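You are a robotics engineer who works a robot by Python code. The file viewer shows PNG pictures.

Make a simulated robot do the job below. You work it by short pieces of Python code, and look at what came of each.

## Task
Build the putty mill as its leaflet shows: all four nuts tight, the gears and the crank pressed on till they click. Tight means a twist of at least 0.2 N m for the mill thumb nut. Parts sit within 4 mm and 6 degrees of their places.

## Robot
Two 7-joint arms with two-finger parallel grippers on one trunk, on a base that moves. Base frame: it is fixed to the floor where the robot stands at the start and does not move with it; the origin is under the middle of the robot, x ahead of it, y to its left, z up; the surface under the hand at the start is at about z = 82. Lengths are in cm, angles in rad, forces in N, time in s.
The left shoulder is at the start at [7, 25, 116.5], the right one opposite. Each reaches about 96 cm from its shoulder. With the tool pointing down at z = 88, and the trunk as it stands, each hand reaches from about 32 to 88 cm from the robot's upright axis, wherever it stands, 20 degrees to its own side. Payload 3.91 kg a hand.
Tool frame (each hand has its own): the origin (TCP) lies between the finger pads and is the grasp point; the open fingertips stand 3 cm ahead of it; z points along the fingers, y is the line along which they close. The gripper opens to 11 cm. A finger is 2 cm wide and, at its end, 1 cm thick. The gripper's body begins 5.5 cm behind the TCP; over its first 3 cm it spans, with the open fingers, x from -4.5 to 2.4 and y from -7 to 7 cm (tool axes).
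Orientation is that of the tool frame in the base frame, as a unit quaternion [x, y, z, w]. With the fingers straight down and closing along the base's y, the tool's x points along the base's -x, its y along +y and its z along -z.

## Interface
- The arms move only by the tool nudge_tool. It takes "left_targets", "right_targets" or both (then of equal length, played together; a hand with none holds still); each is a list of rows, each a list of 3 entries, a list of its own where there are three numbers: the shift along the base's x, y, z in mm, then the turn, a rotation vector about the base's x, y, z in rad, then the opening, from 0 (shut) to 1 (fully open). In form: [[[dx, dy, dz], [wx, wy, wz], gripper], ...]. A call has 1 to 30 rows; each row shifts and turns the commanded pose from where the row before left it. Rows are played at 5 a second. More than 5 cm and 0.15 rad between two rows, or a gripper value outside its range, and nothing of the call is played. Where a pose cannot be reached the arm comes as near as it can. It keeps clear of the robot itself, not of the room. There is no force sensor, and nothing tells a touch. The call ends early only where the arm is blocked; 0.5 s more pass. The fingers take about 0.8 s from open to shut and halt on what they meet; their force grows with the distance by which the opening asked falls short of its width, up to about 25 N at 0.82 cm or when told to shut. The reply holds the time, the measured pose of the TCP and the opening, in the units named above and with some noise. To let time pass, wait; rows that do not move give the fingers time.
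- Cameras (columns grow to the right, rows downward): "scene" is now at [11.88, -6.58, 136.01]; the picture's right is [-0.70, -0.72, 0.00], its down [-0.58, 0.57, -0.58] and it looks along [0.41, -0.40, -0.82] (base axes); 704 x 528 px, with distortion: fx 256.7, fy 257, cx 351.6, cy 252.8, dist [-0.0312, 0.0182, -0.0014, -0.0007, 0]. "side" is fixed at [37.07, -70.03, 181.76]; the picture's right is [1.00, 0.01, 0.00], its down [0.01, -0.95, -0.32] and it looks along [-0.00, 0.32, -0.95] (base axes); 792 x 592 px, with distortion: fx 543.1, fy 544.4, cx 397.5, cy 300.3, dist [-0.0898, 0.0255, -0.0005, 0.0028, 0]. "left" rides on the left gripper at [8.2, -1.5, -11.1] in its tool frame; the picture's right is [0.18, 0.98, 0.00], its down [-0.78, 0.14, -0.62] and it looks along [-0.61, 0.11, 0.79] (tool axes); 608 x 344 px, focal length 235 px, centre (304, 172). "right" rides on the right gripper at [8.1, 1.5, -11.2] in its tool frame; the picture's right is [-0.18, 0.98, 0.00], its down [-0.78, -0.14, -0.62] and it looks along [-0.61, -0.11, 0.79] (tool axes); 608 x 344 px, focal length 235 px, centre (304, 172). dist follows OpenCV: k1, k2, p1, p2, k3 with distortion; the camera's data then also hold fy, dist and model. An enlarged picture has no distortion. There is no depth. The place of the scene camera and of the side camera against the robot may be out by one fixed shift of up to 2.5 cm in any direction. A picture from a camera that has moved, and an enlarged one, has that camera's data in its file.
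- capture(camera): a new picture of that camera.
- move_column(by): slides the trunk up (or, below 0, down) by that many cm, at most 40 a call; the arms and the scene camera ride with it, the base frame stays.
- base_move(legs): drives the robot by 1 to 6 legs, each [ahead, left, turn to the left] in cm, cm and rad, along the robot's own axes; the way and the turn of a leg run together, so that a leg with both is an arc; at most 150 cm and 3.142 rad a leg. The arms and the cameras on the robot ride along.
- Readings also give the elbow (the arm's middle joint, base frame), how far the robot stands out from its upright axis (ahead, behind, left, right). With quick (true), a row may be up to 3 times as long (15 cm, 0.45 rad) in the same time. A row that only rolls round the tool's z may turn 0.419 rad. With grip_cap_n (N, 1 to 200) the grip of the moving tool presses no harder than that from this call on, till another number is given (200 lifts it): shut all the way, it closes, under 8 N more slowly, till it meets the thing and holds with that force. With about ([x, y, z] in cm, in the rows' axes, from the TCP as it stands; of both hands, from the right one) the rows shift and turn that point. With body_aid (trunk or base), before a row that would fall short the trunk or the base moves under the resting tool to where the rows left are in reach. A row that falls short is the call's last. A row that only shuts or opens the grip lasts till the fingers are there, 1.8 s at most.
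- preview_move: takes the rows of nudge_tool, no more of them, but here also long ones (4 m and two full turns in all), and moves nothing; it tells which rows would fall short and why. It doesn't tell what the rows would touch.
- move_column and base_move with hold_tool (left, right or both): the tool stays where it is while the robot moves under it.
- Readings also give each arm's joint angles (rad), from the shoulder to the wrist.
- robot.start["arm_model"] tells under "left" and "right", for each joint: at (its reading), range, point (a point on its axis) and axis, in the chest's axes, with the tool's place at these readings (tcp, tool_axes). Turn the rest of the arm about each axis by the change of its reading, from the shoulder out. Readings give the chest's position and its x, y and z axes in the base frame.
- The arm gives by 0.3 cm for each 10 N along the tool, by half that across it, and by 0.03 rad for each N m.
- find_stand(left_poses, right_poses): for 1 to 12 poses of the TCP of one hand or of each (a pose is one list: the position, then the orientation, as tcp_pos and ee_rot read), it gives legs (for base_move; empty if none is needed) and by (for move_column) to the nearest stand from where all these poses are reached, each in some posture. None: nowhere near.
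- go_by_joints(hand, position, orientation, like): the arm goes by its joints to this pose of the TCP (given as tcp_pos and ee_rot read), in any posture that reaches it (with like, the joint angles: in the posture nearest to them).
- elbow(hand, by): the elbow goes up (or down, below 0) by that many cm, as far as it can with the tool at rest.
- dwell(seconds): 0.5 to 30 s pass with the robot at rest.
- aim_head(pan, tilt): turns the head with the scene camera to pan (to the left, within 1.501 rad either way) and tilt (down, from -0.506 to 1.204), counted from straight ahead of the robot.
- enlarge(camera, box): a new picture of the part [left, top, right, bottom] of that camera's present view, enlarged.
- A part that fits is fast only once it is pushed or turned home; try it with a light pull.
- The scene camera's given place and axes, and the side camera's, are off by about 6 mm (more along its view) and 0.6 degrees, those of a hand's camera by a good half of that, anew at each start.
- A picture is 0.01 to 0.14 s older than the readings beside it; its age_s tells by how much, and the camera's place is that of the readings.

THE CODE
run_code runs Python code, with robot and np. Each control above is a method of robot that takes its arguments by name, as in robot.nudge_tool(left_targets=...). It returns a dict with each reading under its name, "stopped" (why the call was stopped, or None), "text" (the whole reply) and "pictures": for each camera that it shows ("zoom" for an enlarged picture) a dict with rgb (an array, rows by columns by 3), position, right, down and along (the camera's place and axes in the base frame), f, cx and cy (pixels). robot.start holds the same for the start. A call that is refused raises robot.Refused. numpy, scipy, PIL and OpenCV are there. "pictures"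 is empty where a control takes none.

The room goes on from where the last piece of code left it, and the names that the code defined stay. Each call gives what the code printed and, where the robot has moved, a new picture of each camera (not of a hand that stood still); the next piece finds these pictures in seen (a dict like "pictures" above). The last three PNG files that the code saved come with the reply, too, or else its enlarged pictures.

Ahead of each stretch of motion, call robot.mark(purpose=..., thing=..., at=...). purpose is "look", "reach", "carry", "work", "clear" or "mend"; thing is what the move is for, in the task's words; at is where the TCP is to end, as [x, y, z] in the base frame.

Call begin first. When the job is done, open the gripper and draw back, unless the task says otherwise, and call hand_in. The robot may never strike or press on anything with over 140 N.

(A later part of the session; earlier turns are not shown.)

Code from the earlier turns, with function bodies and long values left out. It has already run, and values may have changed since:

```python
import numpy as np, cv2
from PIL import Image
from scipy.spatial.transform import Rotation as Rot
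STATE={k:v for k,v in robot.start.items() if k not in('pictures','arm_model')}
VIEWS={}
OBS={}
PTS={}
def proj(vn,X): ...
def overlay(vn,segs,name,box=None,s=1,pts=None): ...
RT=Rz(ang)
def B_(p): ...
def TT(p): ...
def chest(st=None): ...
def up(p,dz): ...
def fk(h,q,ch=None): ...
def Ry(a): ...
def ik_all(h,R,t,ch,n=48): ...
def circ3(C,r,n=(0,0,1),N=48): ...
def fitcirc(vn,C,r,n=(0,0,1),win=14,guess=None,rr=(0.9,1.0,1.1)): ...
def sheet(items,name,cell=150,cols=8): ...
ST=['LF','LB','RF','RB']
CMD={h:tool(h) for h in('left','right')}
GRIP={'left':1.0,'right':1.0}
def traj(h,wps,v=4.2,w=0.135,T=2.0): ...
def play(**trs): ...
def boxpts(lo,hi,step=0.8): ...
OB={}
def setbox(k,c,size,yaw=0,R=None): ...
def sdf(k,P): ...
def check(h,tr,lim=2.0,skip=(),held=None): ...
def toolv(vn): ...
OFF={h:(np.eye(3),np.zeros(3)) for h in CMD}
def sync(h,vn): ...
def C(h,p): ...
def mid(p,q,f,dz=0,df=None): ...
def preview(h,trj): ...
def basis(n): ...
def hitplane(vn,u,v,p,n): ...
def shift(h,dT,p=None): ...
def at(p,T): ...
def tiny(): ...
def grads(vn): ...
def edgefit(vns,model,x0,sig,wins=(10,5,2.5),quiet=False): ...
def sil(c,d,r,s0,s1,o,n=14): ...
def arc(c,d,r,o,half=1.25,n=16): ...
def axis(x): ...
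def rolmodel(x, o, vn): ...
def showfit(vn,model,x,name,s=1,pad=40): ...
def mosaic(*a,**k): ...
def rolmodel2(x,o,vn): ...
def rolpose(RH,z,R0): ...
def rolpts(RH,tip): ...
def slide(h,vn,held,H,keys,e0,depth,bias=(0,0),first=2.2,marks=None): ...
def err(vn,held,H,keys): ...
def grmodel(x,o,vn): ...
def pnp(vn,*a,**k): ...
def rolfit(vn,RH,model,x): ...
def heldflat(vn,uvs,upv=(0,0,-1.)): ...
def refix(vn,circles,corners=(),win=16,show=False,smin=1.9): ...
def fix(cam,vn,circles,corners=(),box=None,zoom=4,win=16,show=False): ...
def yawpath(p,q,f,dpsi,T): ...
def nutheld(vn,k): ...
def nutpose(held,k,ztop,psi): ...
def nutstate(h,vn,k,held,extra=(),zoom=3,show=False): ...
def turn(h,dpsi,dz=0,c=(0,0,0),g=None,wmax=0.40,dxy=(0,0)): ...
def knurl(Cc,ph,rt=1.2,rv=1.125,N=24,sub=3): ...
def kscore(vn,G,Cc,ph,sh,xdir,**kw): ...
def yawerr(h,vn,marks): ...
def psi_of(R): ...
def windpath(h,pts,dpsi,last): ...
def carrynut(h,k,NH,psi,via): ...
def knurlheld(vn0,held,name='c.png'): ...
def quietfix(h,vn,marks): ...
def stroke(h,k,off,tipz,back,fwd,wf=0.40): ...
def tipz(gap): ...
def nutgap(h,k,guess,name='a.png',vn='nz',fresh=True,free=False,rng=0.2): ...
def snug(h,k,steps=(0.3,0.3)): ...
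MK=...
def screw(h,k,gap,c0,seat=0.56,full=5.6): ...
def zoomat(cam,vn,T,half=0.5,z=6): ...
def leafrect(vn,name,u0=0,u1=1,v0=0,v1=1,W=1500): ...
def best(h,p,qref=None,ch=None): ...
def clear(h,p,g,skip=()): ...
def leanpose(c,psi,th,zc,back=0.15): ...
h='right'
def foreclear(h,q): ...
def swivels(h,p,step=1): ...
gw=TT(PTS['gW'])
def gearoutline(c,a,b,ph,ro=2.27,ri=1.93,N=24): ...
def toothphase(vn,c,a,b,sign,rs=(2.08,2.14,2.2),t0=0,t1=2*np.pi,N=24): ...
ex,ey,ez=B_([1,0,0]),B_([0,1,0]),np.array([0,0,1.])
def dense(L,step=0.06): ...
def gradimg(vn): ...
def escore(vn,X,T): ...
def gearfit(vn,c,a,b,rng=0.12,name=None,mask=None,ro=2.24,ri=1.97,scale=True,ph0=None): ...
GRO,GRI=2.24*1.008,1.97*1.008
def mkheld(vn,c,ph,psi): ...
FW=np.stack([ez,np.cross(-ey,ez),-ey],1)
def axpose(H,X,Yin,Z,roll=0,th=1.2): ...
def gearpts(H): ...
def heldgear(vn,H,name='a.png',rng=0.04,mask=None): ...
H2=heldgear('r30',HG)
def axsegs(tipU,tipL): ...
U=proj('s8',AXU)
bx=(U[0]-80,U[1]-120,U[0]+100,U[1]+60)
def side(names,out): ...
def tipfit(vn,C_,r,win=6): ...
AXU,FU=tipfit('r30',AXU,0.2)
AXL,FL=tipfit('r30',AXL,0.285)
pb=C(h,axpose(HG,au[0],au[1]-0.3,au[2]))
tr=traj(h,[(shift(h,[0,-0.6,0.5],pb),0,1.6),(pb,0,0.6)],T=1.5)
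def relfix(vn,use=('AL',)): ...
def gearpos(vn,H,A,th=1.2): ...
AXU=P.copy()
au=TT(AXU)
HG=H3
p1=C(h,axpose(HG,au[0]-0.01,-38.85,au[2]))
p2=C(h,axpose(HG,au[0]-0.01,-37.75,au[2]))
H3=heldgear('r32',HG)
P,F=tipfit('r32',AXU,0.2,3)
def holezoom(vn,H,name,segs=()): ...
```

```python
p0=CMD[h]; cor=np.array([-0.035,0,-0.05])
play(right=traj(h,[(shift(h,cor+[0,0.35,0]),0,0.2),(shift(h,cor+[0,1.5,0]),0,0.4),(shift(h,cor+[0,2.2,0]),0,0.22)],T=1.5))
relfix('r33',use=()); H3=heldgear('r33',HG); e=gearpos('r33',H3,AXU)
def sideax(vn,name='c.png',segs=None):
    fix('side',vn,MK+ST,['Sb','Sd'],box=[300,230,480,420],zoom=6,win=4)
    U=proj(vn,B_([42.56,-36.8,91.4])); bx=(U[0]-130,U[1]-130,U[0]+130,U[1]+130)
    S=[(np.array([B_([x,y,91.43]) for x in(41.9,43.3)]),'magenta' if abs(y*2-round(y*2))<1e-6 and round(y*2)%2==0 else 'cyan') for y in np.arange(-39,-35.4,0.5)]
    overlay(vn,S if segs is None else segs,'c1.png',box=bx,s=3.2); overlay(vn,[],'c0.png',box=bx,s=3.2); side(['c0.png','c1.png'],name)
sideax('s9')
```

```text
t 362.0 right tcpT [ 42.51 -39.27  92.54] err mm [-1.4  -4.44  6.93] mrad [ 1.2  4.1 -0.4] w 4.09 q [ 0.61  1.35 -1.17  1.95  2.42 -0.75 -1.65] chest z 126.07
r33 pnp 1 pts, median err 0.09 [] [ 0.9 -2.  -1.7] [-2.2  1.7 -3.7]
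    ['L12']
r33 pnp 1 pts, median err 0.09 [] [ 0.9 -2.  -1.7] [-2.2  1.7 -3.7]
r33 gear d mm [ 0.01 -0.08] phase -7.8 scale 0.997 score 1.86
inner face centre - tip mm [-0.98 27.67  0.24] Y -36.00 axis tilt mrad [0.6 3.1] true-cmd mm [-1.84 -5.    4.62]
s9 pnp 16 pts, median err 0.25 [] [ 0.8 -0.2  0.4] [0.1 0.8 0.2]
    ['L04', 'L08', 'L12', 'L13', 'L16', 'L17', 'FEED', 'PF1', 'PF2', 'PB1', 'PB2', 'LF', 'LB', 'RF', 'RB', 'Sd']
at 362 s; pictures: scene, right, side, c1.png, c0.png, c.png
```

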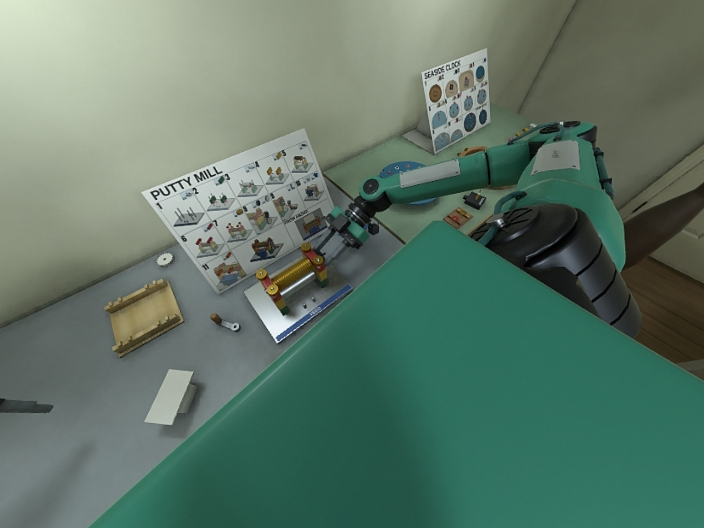

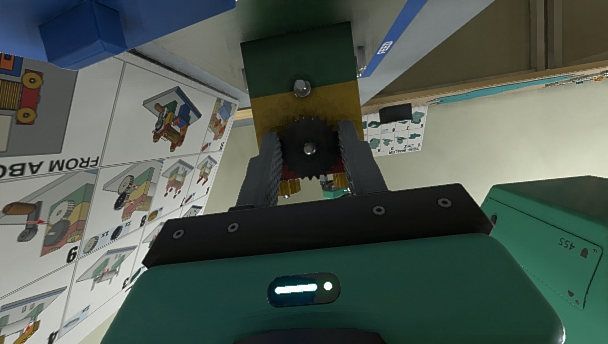

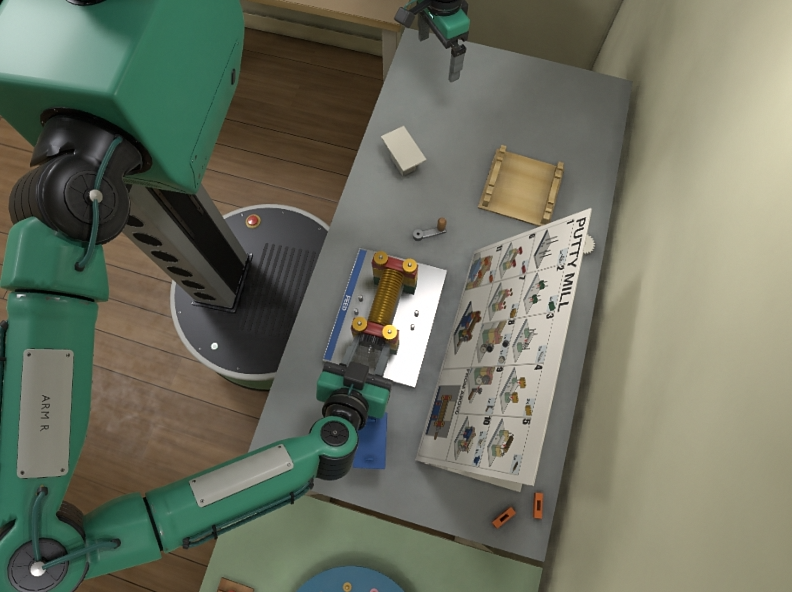

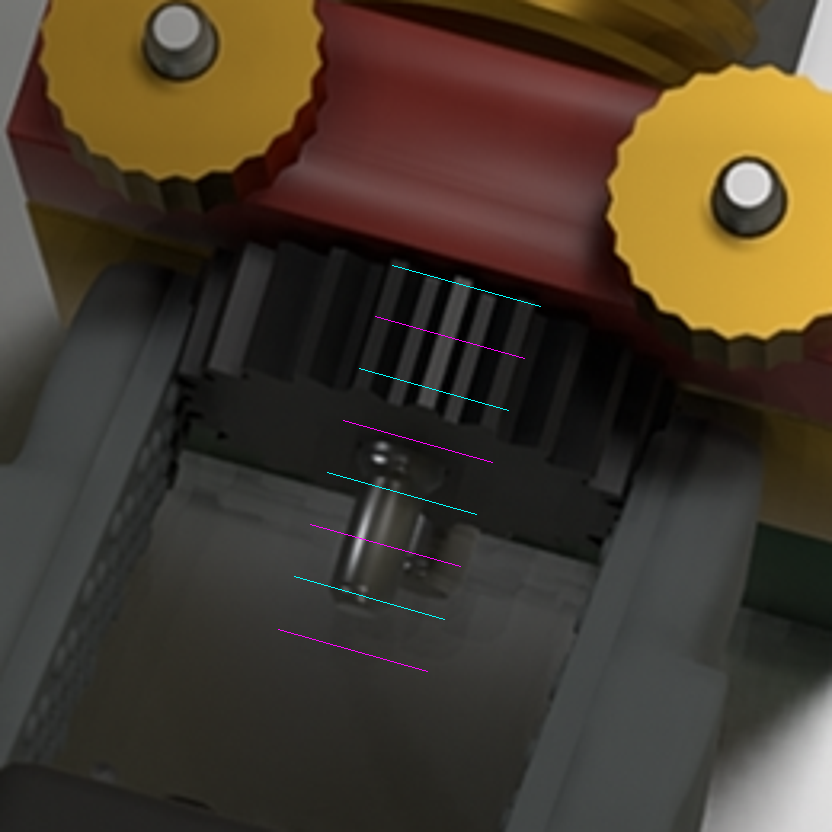

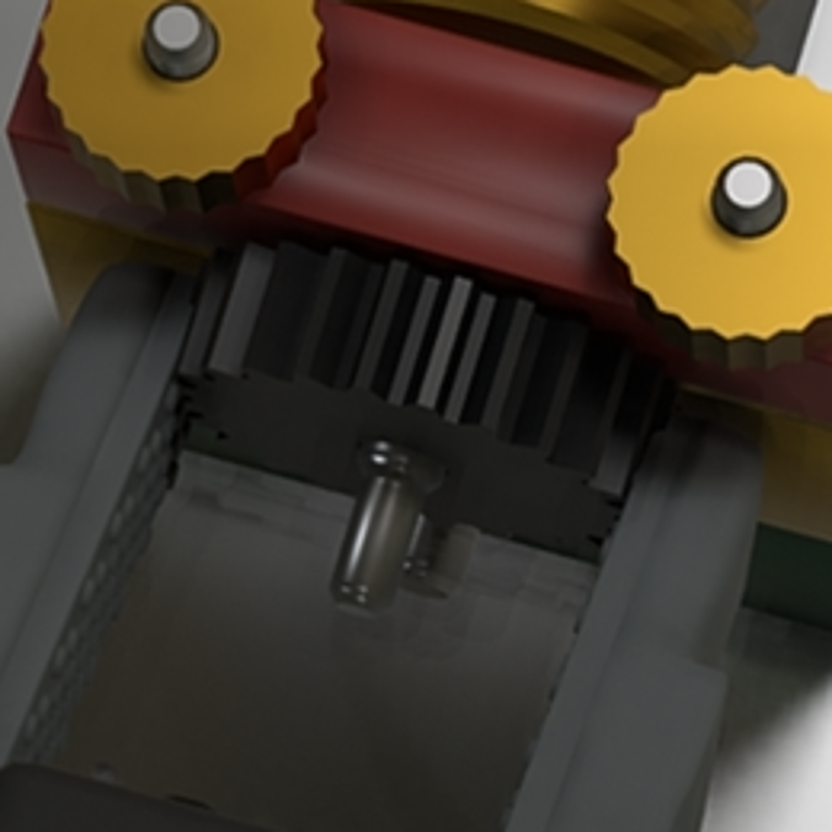

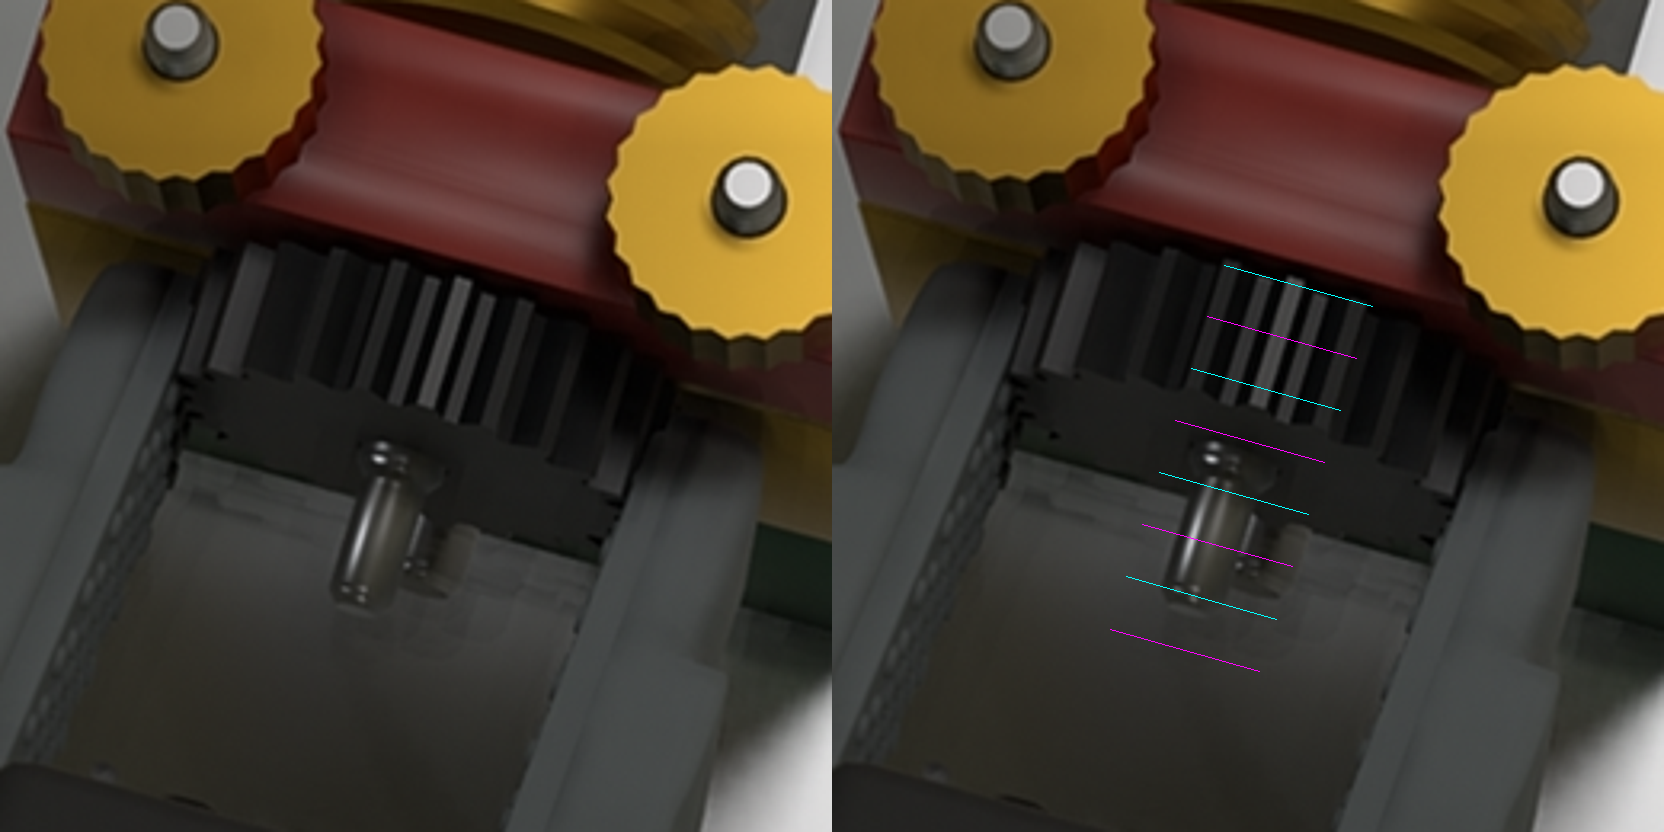

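```python
play(right=traj(h,[(shift(h,[0,-1.1,0]),0,0.3)],T=1.5))
sideax('s10'); Image.open('c1.png').save('d.png'); tiny()
```

```text
t 363.1 right tcpT [ 42.57 -39.62  92.4 ] err mm [-0.86  2.98  5.53] mrad [3.1 4.9 1.4] w 4.09 q [ 0.6   1.36 -1.16  1.95  2.43 -0.76 -1.67] chest z 126.14
s10 pnp 17 pts, median err 0.22 [] [ 0.6 -0.3  0.2] [0.2 0.7 0.2]
    ['L04', 'L08', 'L12', 'L13', 'L16', 'L17', 'FEED', 'PF1', 'PF2', 'PB1', 'PB2', 'LF', 'LB', 'RF', 'RB', 'Sb', 'Sd']
at 363 s; pictures: scene, side, c.png, d.png, t.png
```

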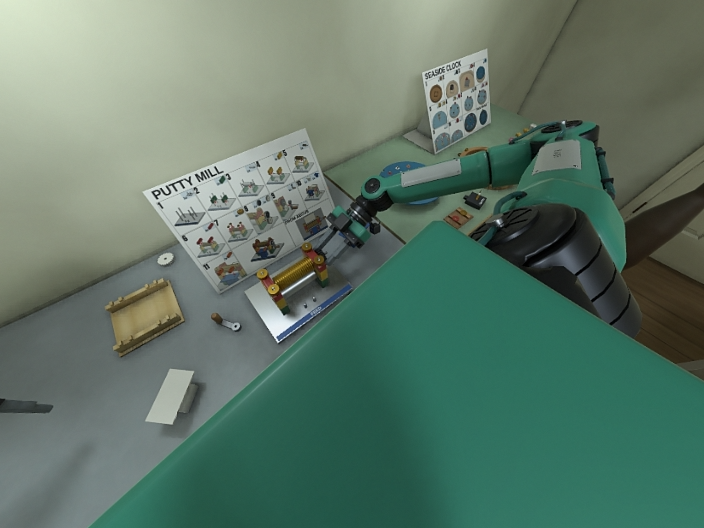

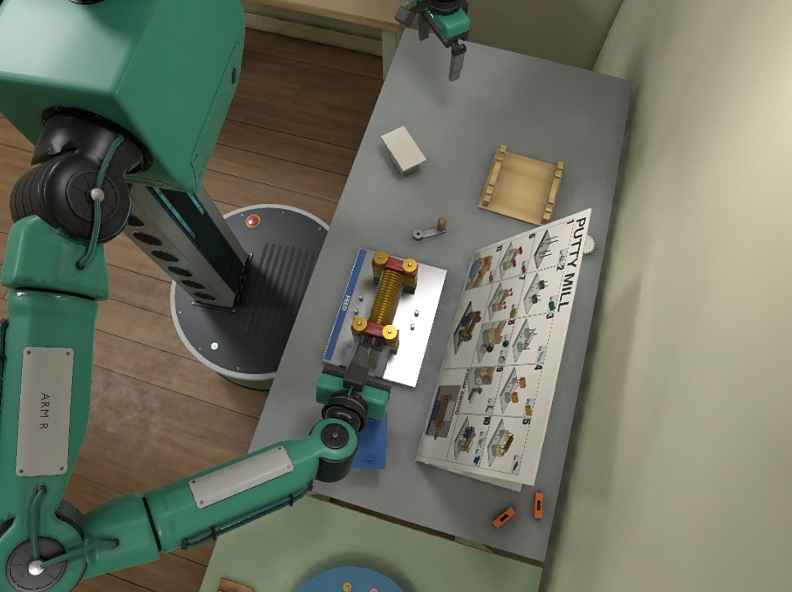

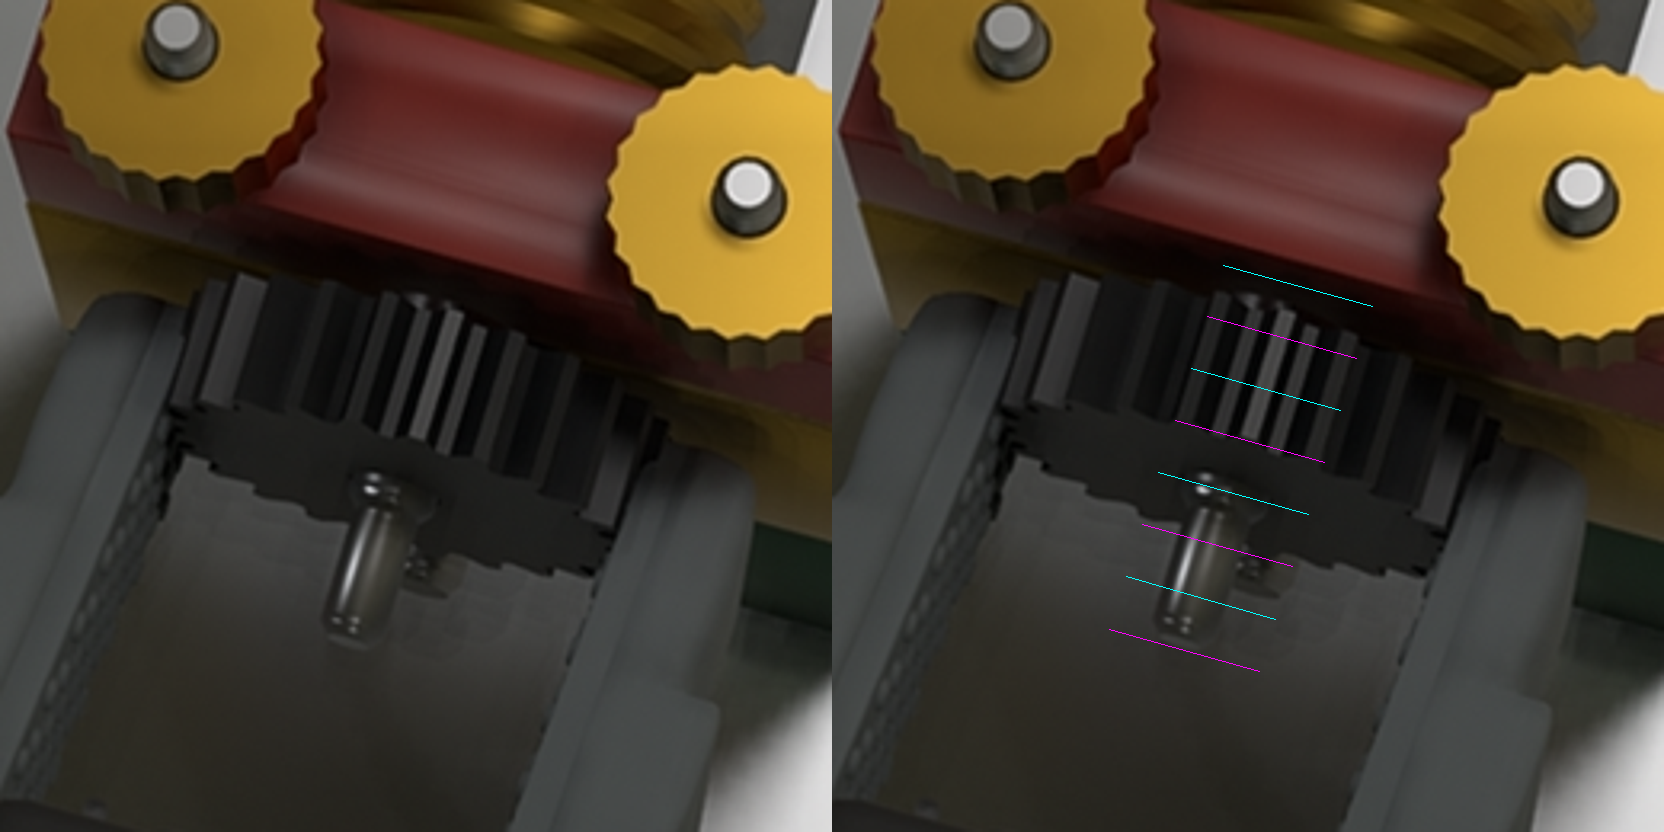

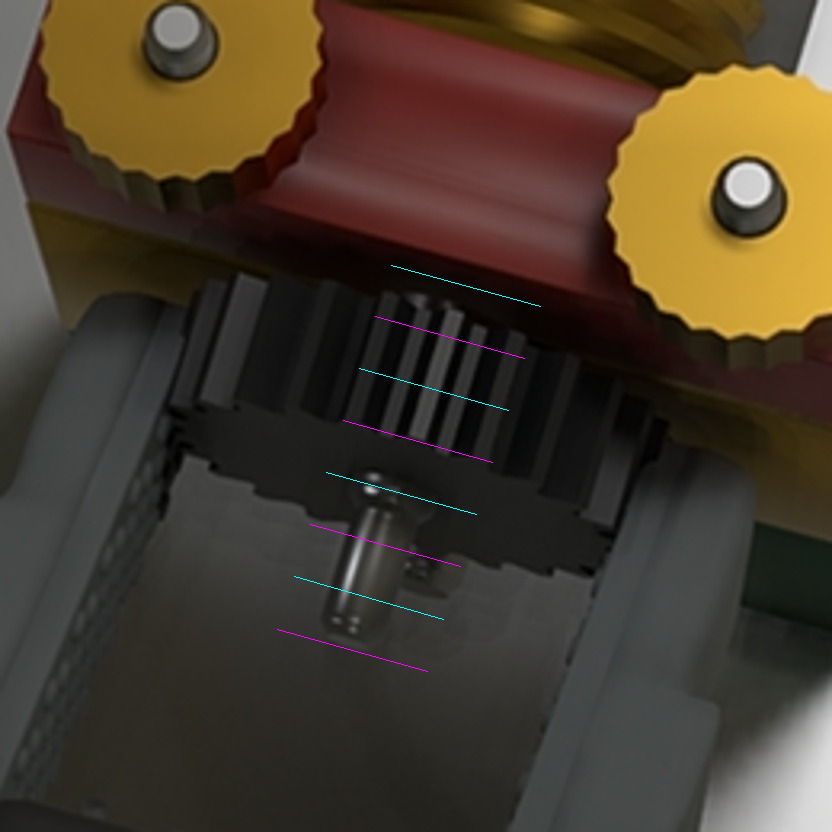

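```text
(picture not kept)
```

```python
setbox('gearK',[42.57,-36.8,91.43],[4.5,1.3,4.5]); setbox('axG',[42.57,-30.2,91.43],[1.0,17.6,1.0])
print(np.round(TT(fk(h,np.array(STATE['right_joint angles']))[2][1]),1))
for ps,th in((160,38),(167,36),(172,36),(178,36)):
    p=leanpose(gw,ps,th,82.03); A=ik_all(h,*p,chest()); s=best(h,p,np.array([1.2,0,-1.6,.8,.6,-1.1,-1.8]))
    print(ps,th,None if s is None else (np.round(s[:7],2),np.round(TT(s[7:10])),foreclear(h,s[:7])),clear(h,p,0.55,['table','gW']),clear(h,up(p,4),0.55,['table','gW']))
cc,ph,sc=gearfit('h9',PTS['gW'],ex,ey,rng=0.3,name='a.png',ro=GRO,ri=GRI)
```

```text
[  6.2 -38.4 126.2]
160 38 (array([ 1.18, -0.19, -1.6 ,  0.59,  0.61, -1.15, -1.63]), array([ 41., -26., 111.]), ('leaf', 3.7)) {('body', 'rackB'): 1.81} {}
167 36 (array([ 1.19, -0.13, -1.62,  0.68,  0.67, -1.1 , -1.72]), array([ 42., -28., 111.]), ('leaf', 2.5)) {} {}
172 36 (array([ 1.2 , -0.09, -1.63,  0.74,  0.68, -1.06, -1.78]), array([ 42., -30., 111.]), ('leaf', 1.8)) {} {}
178 36 (array([ 1.15, -0.05, -1.52,  0.79,  0.61, -1.04, -1.9 ]), array([ 42., -31., 110.]), ('leaf', 0.9)) {} {}
h9 gear d mm [0.77 1.27] phase 0.8 scale 1.013 score 2.57
at 363 s; pictures: a.png
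```

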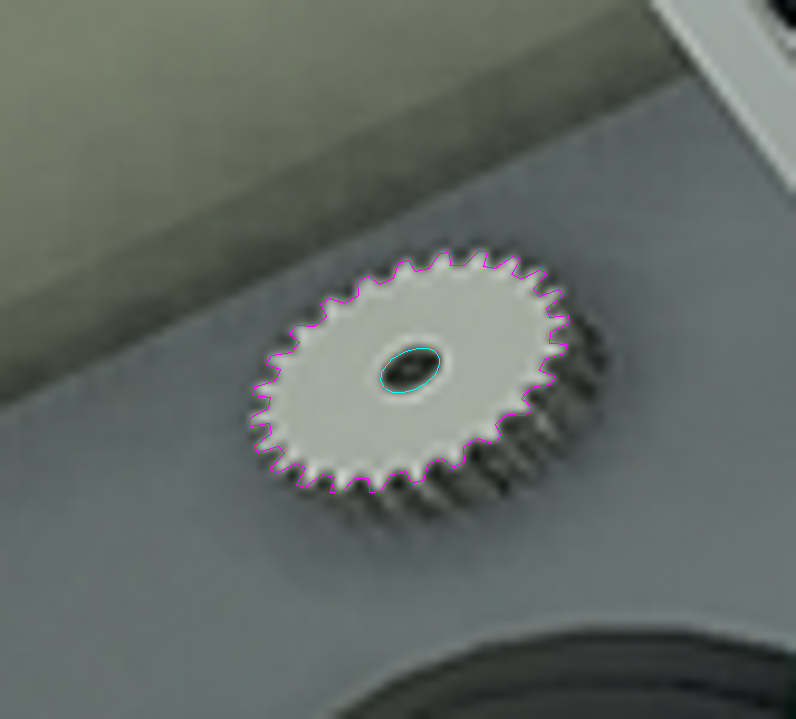

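```python
pg=leanpose(gw,165.8,36,82.03); pa=C(h,up(pg,3.0)); print(np.round(TT(pa[1]),1))
pr=shift(h,[0,0.33,0]); 
tr0=[(*pr,0.0),(*pr,0.56)]
sv=(CMD[h],GRIP[h]); CMD[h]=pr; GRIP[h]=0.56; p0=pr
W=[(shift(h,[0,-1.8,3.2]),0.56,2.2),(at(mid(p0,pa,0.10),[42.8,-40.5,101.5]),0.56),(at(mid(p0,pa,0.45),[46,-25,104]),0.56),(at(mid(p0,pa,0.8),[54,-6,101]),0.56),(at(mid(p0,pa,0.97),[66,-1.5,96]),0.56),(at(pa,TT(pa[1])+[-1.5,0.4,2.5]),0.56),(pa,0.56,2.2)]
tr=tr0+traj(h,W); CMD[h],GRIP[h]=sv
check(h,tr,lim=3.0); preview(h,tr)
```

```text
[75.4 -3.2 87.7]
right 25 rows; near: {('body', 'BT'): (1.62, 0), ('fing', 'RF'): (1.33, 1), ('fing', 'RB'): (1.32, 1), ('fing', 'G2'): (2.86, 1), ('fing', 'axS'): (1.83, 0), ('fing', 'Y2'): (0.58, 1), ('fing', 'rolG'): (2.77, 0), ('fing', 'axG'): (-0.43, 0), ('fing', 'R2'): (0.62, 1), ('fing', 'nRB'): (1.4, 3), ('fing', 'nRF'): (1.44, 3), ('fing', 'gearK'): (-0.6, 0), ('body', 'leaf'): (2.97, 21), ('fing', 'gW'): (1.71, 24), ('fing', 'table'): (2.8, 24)} | joint margin 0.29 (2, 24) end q [ 1.27 -0.11 -1.73  0.74  0.79 -1.12 -1.67]
preview: every row is in reach
at 363 s; pictures: scene, side
```

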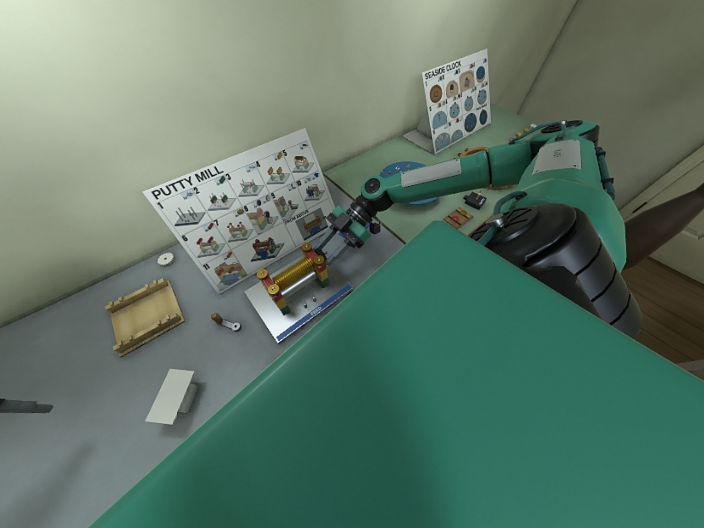

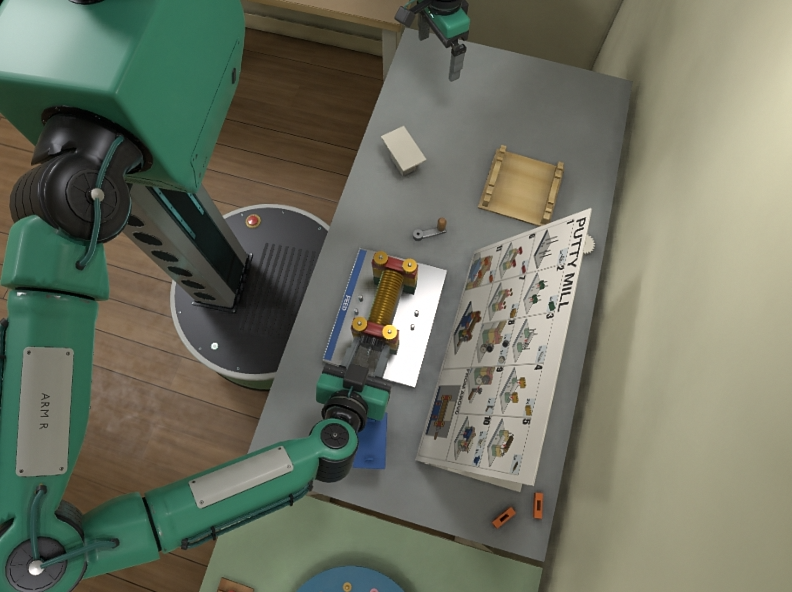

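```python
robot.mark(purpose='clear',thing='black gear',at=[float(x) for x in pr[1]])
play(right=tr[:2])
mosaic('right',[150,0,450,240],4,'r34')
robot.mark(purpose='reach',thing='white gear',at=[float(x) for x in pg[1]])
play(right=tr[2:]); print('elbow',np.round(TT(STATE['right_elbow']),1),foreclear(h,np.array(STATE['right_joint angles'])))
V=mosaic('right',[0,0,608,240],4,'r35'); Image.fromarray(V['rgb']).resize((V['rgb'].shape[1]*3//4,V['rgb'].shape[0]*3//4),Image.LANCZOS).save('b.png')
cc,ph,sc=gearfit('r35',PTS['gW'],ex,ey,rng=0.32,name='a.png',ro=GRO,ri=GRI); print(np.round(TT(cc),2),np.round(TT(toolv('r35')[1]),2))
```

```text
t 363.8 right tcpT [ 42.69 -39.61  92.46] err mm [ 0.35 -0.2   6.13] mrad [-5.6 -2.  -0.2] w 6.2 q [ 0.6   1.36 -1.16  1.95  2.42 -0.76 -1.66] chest z 125.86
t 369.6 right tcpT [75.3  -3.03 88.22] err mm [-0.59  1.69  5.55] mrad [-0.7  3.9  0.7] w 6.2 q [ 1.28 -0.1  -1.72  0.78  0.79 -1.15 -1.66] chest z 126.22
elbow [ 43.5 -29.6 114.6] ('leaf', 3.7)
r35 gear d mm [-0.09 -0.8 ] phase 1.0 scale 1.003 score 3.29
[76.3 -3.6 83. ] [75.14 -3.19 88.17]
at 370 s; pictures: scene, right, side, t.png, b.png, a.png
```

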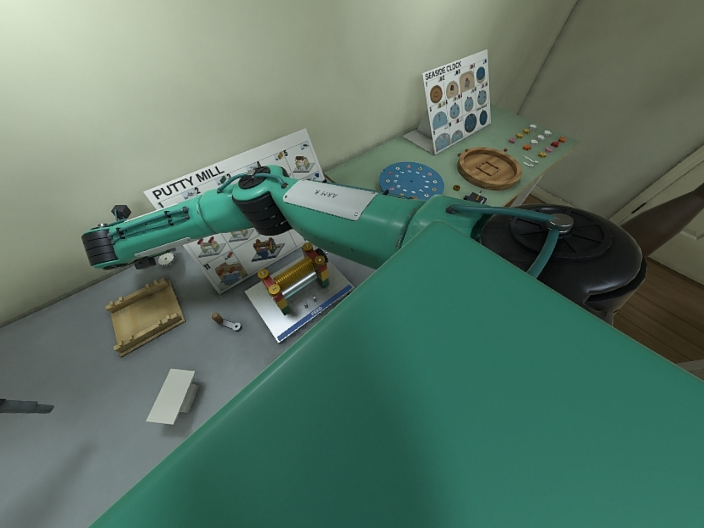

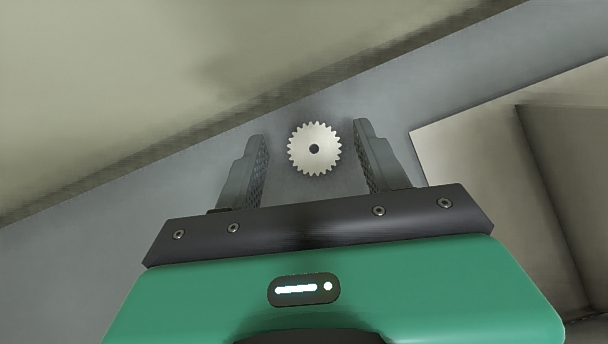

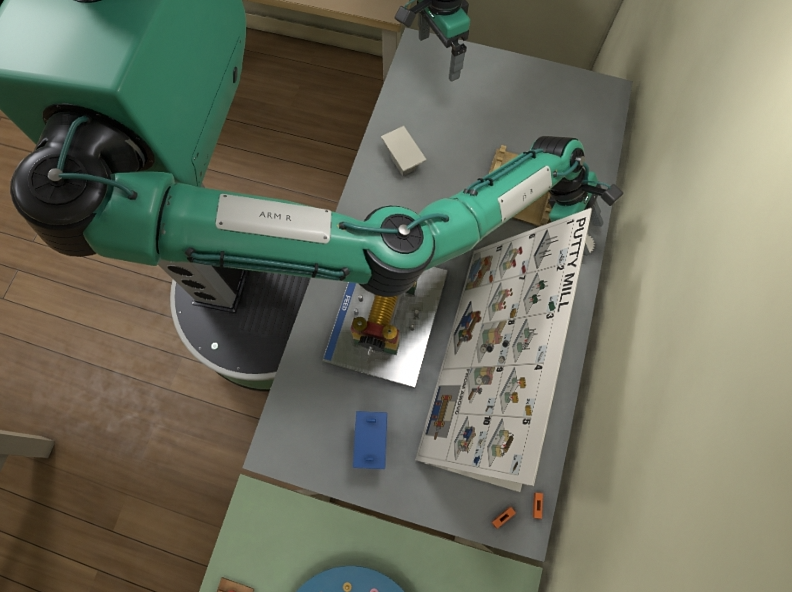

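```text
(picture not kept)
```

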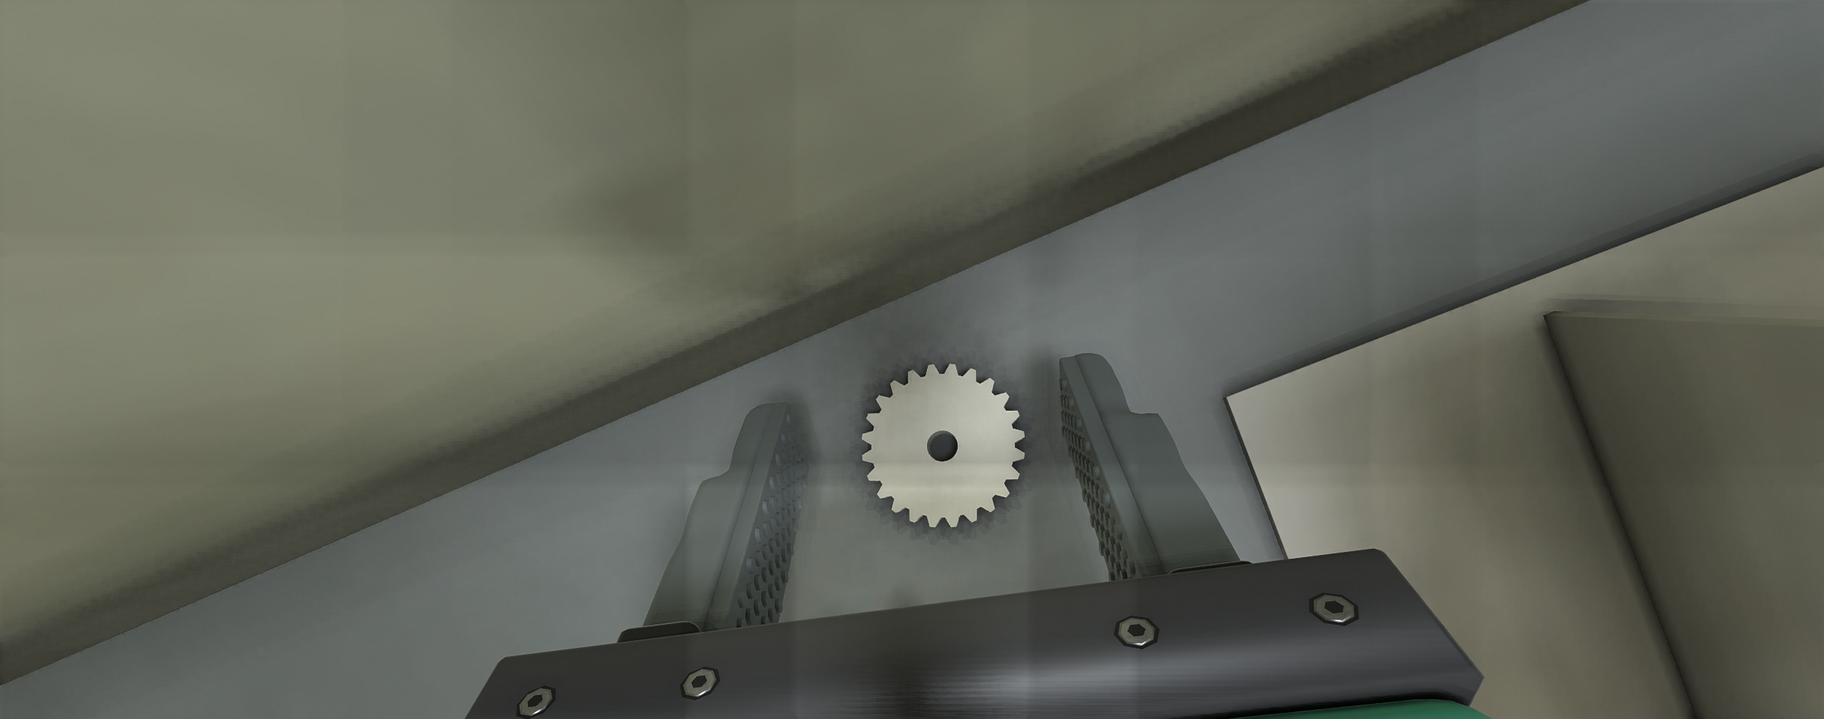

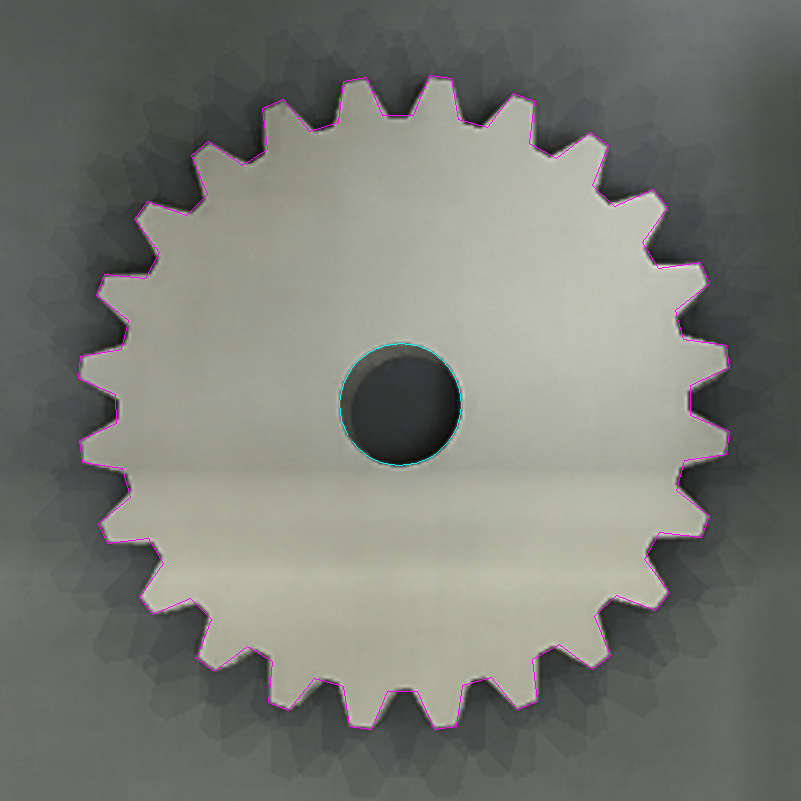

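```python
cK,phK,_=gearfit('r34',B_([42.58,-37.48,91.43]),FW[:,0],FW[:,1],rng=0.24,ro=GRO,ri=GRI); print('black gear phase from up',np.rad2deg(phK))
sync(h,'r35'); OFF[h]=(OFF[h][0],OFF[h][1]+[0,0,0.03])
psw=165+np.rad2deg(ph)%15; pg=leanpose(TT(cc),psw,36,82.04); print(psw)
play(right=traj(h,[(C(h,up(pg,1.0)),0.5,1.5),(C(h,pg),0.47,0.6)],T=1.5)+[(*C(h,pg),0.0)])
mosaic('right',[150,0,450,240],4,'r36')
cg,ph2,sc=gearfit('r36',cc,ex,ey,rng=0.2,name='a.png',ro=GRO,ri=GRI,ph0=ph); R,t=toolv('r36'); print(np.round(TT(cg),2),'true tool',np.round(TT(t),2),'target',np.round(TT(pg[1]),2),'corner z',(t+R@[-1,0,3])[2])
HW=mkheld('r36',cg,ph2,psw); print(np.round(HW['c'],3),np.round(HW['F'],3),np.rad2deg(HW['ph'])%15)
```

```text
r34 gear d mm [2.29 1.55] phase 7.2 scale 0.980 score 1.85
black gear phase from up 7.175604685318072
offset cmd-true mm [ 2.22 -0.18 -5.07] mrad [ 1.9 -2.8  1.9]
165.97303964579802
t 371.8 right tcpT [75.3  -3.33 85.21] err mm [-1.51  0.3   6.32] mrad [-5.7  3.3 -0.3] w 4.06 q [ 1.24 -0.13 -1.73  0.7   0.77 -1.1  -1.66] chest z 126.22
r36 gear d mm [0.55 0.13] phase 0.9 scale 1.005 score 2.56
[76.35 -3.59 83.  ] true tool [75.27 -3.34 85.17] target [75.22 -3.34 85.05] corner z 82.15844379824331
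[-0.374 -0.024  2.413] [[-0.809 -0.001  0.587]
 [-0.     1.     0.002]
 [-0.587  0.002 -0.809]] 14.867669515402696
at 372 s; pictures: scene, right, side, t.png, a.png
```

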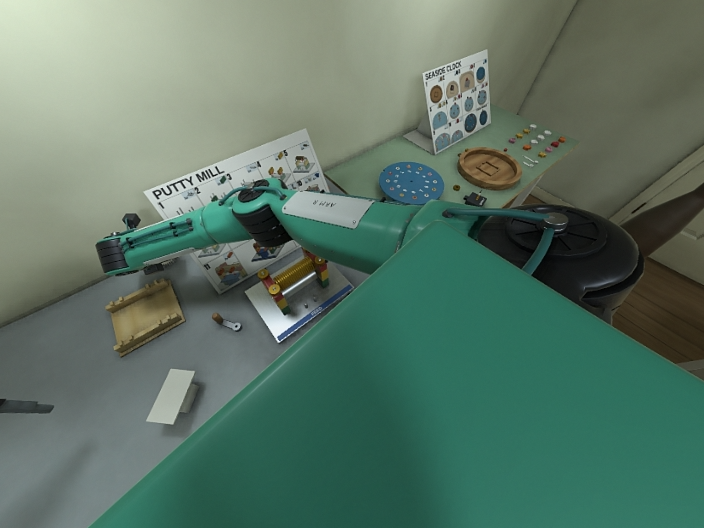

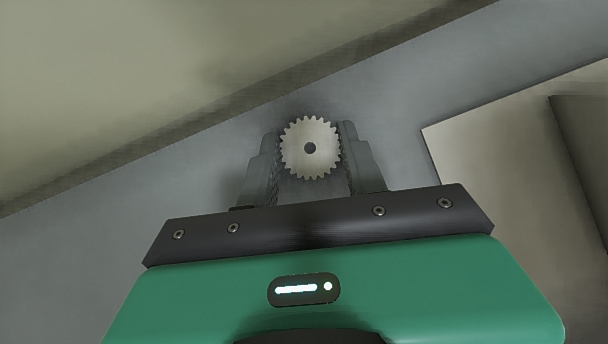

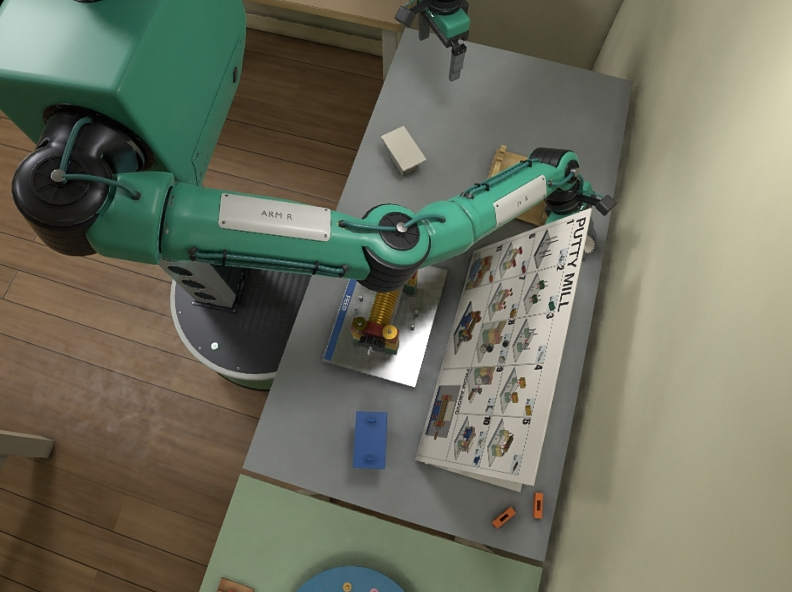

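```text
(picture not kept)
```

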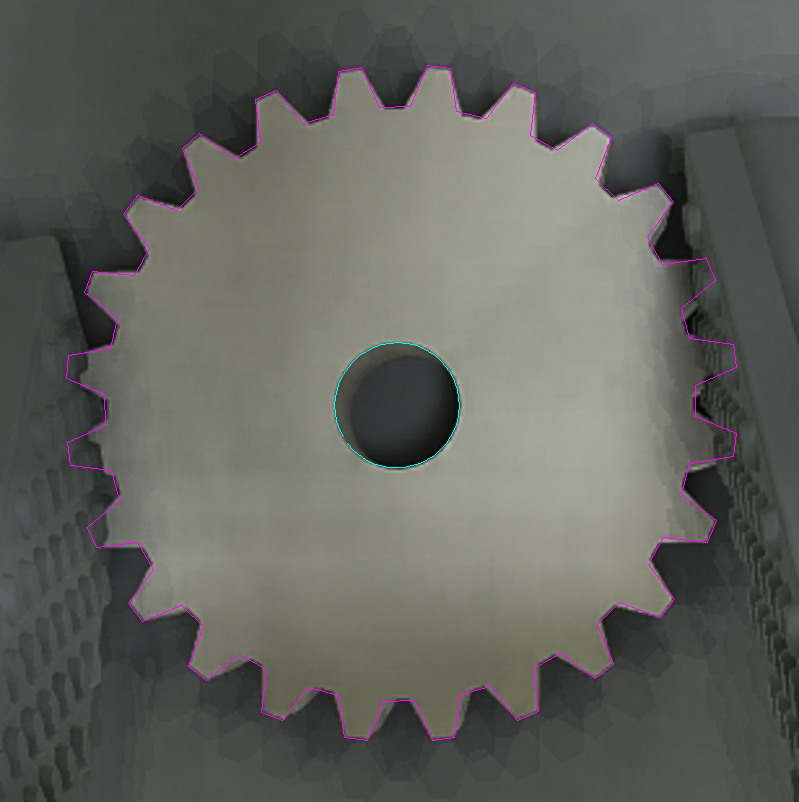

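```python
HW['c']=HW['c']+0.08*HW['F'][:,2]; OB.pop('gW',None)
al=np.array([42.53,-37.43,87.17]); AXL=B_(al)
OFFax=(Rot.from_rotvec(B_([0.001,-0.002,0.002])).as_matrix(),B_([0.12,0.05,-0.42])); 
def Cx(p,O): return O[0]@p[0],p[1]+O[1]
p0=CMD[h]; pa=Cx(axpose(HW,al[0],al[1]-0.6,al[2]),OFFax); print(np.round(TT(pa[1]),2)); a=TT(pa[1])
W=[(shift(h,[-0.6,0.3,3]),0,2.0),(at(mid(p0,pa,0.03),[66,-1.5,96.5]),0),(at(mid(p0,pa,0.2),[54,-6,102]),0),(at(mid(p0,pa,0.55),[46,-25,104.5]),0),(at(mid(p0,pa,0.88),[42.8,-42,102]),0),(at(pa,a+[0,-2.9,7]),0),(at(pa,a+[0,-2.2,1.2]),0,2.6),(pa,0,1.2)]
tr=traj(h,W); check(h,tr,lim=3.0,held=gearpts(HW)); preview(h,tr)
```

```text
[ 42.63 -41.27  87.86]
right 26 rows; near: {('body', 'rackB'): (2.16, 0), ('fing', 'table'): (0.24, 0), ('fore', 'leaf'): (2.46, 0), ('held', 'table'): (-0.04, 0), ('body', 'leaf'): (2.92, 3), ('held', 'axG'): (0.96, 22), ('held', 'gearK'): (0.56, 25), ('fing', 'axG'): (1.79, 21), ('body', 'BT'): (0.65, 25), ('fing', 'BT'): (2.1, 23), ('fing', 'axS'): (0.85, 25), ('fing', 'gearK'): (2.31, 25), ('held', 'plate'): (1.29, 25), ('held', 'axS'): (1.28, 25), ('fing', 'plate'): (2.09, 25), ('fing', 'G2'): (2.33, 25), ('fing', 'Y2'): (2.37, 25), ('held', 'G2'): (2.05, 25), ('held', 'Y2'): (2.08, 25), ('held', 'RF'): (2.79, 25), ('held', 'RB'): (2.79, 25)} | joint margin 0.27 (2, 0) end q [ 0.55  1.32 -1.15  1.87  2.3  -0.76 -1.64]
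preview: every row is in reach
at 372 s; pictures: scene, side
```

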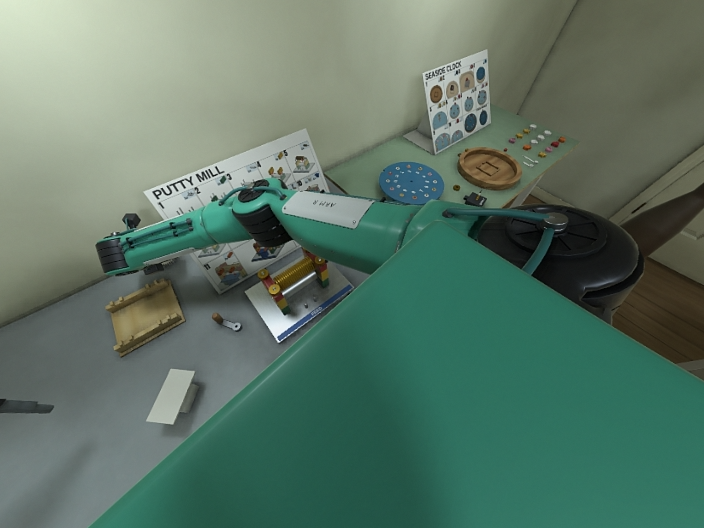

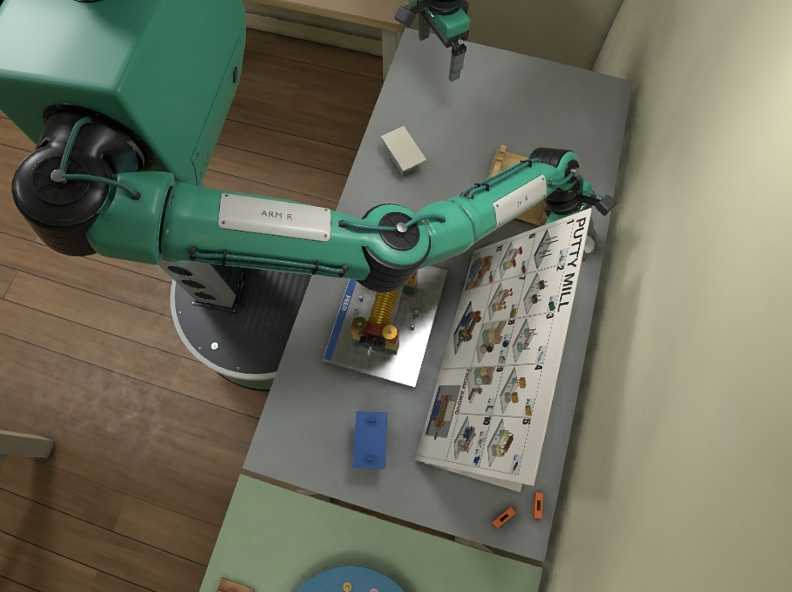

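```python
cam=boxpts((-1.4,-1.4,-2.6),(1.4,1.4,0.1))@Ry(-0.66).T+[8.15,1.5,-11.15]; br=boxpts((3,-.1,-13.3),(8,1.5,-12)); rail=boxpts((-2.4,-6.6,-11),(2.4,6.6,-5.5))
for nm,Pn in(('cam',cam),('bracket',br),('rail',rail)):
    print(nm,[round(float(sdf('BT',((Pn@R_.T+t_-OFFax[1])@RT)).min()),2) for R_,t_,g in tr[-5:]+[(*shift(h,[0,2.3,0],pa),0)]])
V=mosaic('side',[520,120,650,230],6,'s11'); R,t=toolv('r36')
cs=np.array([[x,y,z] for x in(-1.4,1.4) for y in(-1.4,1.4) for z in(-2.6,0.1)])@Ry(-0.66).T+[8.15,1.5,-11.15]; cs=cs@R.T+t
S=[(cs[[i,j]],'magenta') for i in range(8) for j in range(i) if bin(i^j).count('1')==1]
bs=np.array([[x,y,z] for x in(3,8) for y in(-.1,1.5) for z in(-13.3,-12)])@R.T+t; S+=[(bs[[i,j]],'cyan') for i in range(8) for j in range(i) if bin(i^j).count('1')==1]
overlay('s11',S,'a.png',s=1.3)
```

```text
cam [3.33, 2.64, 2.42, 2.24, 2.17, 1.61]
bracket [4.76, 3.26, 2.58, 2.28, 2.18, 1.64]
rail [4.59, 2.66, 1.64, 1.23, 1.08, 2.09]
at 372 s; pictures: t.png, a.png
```

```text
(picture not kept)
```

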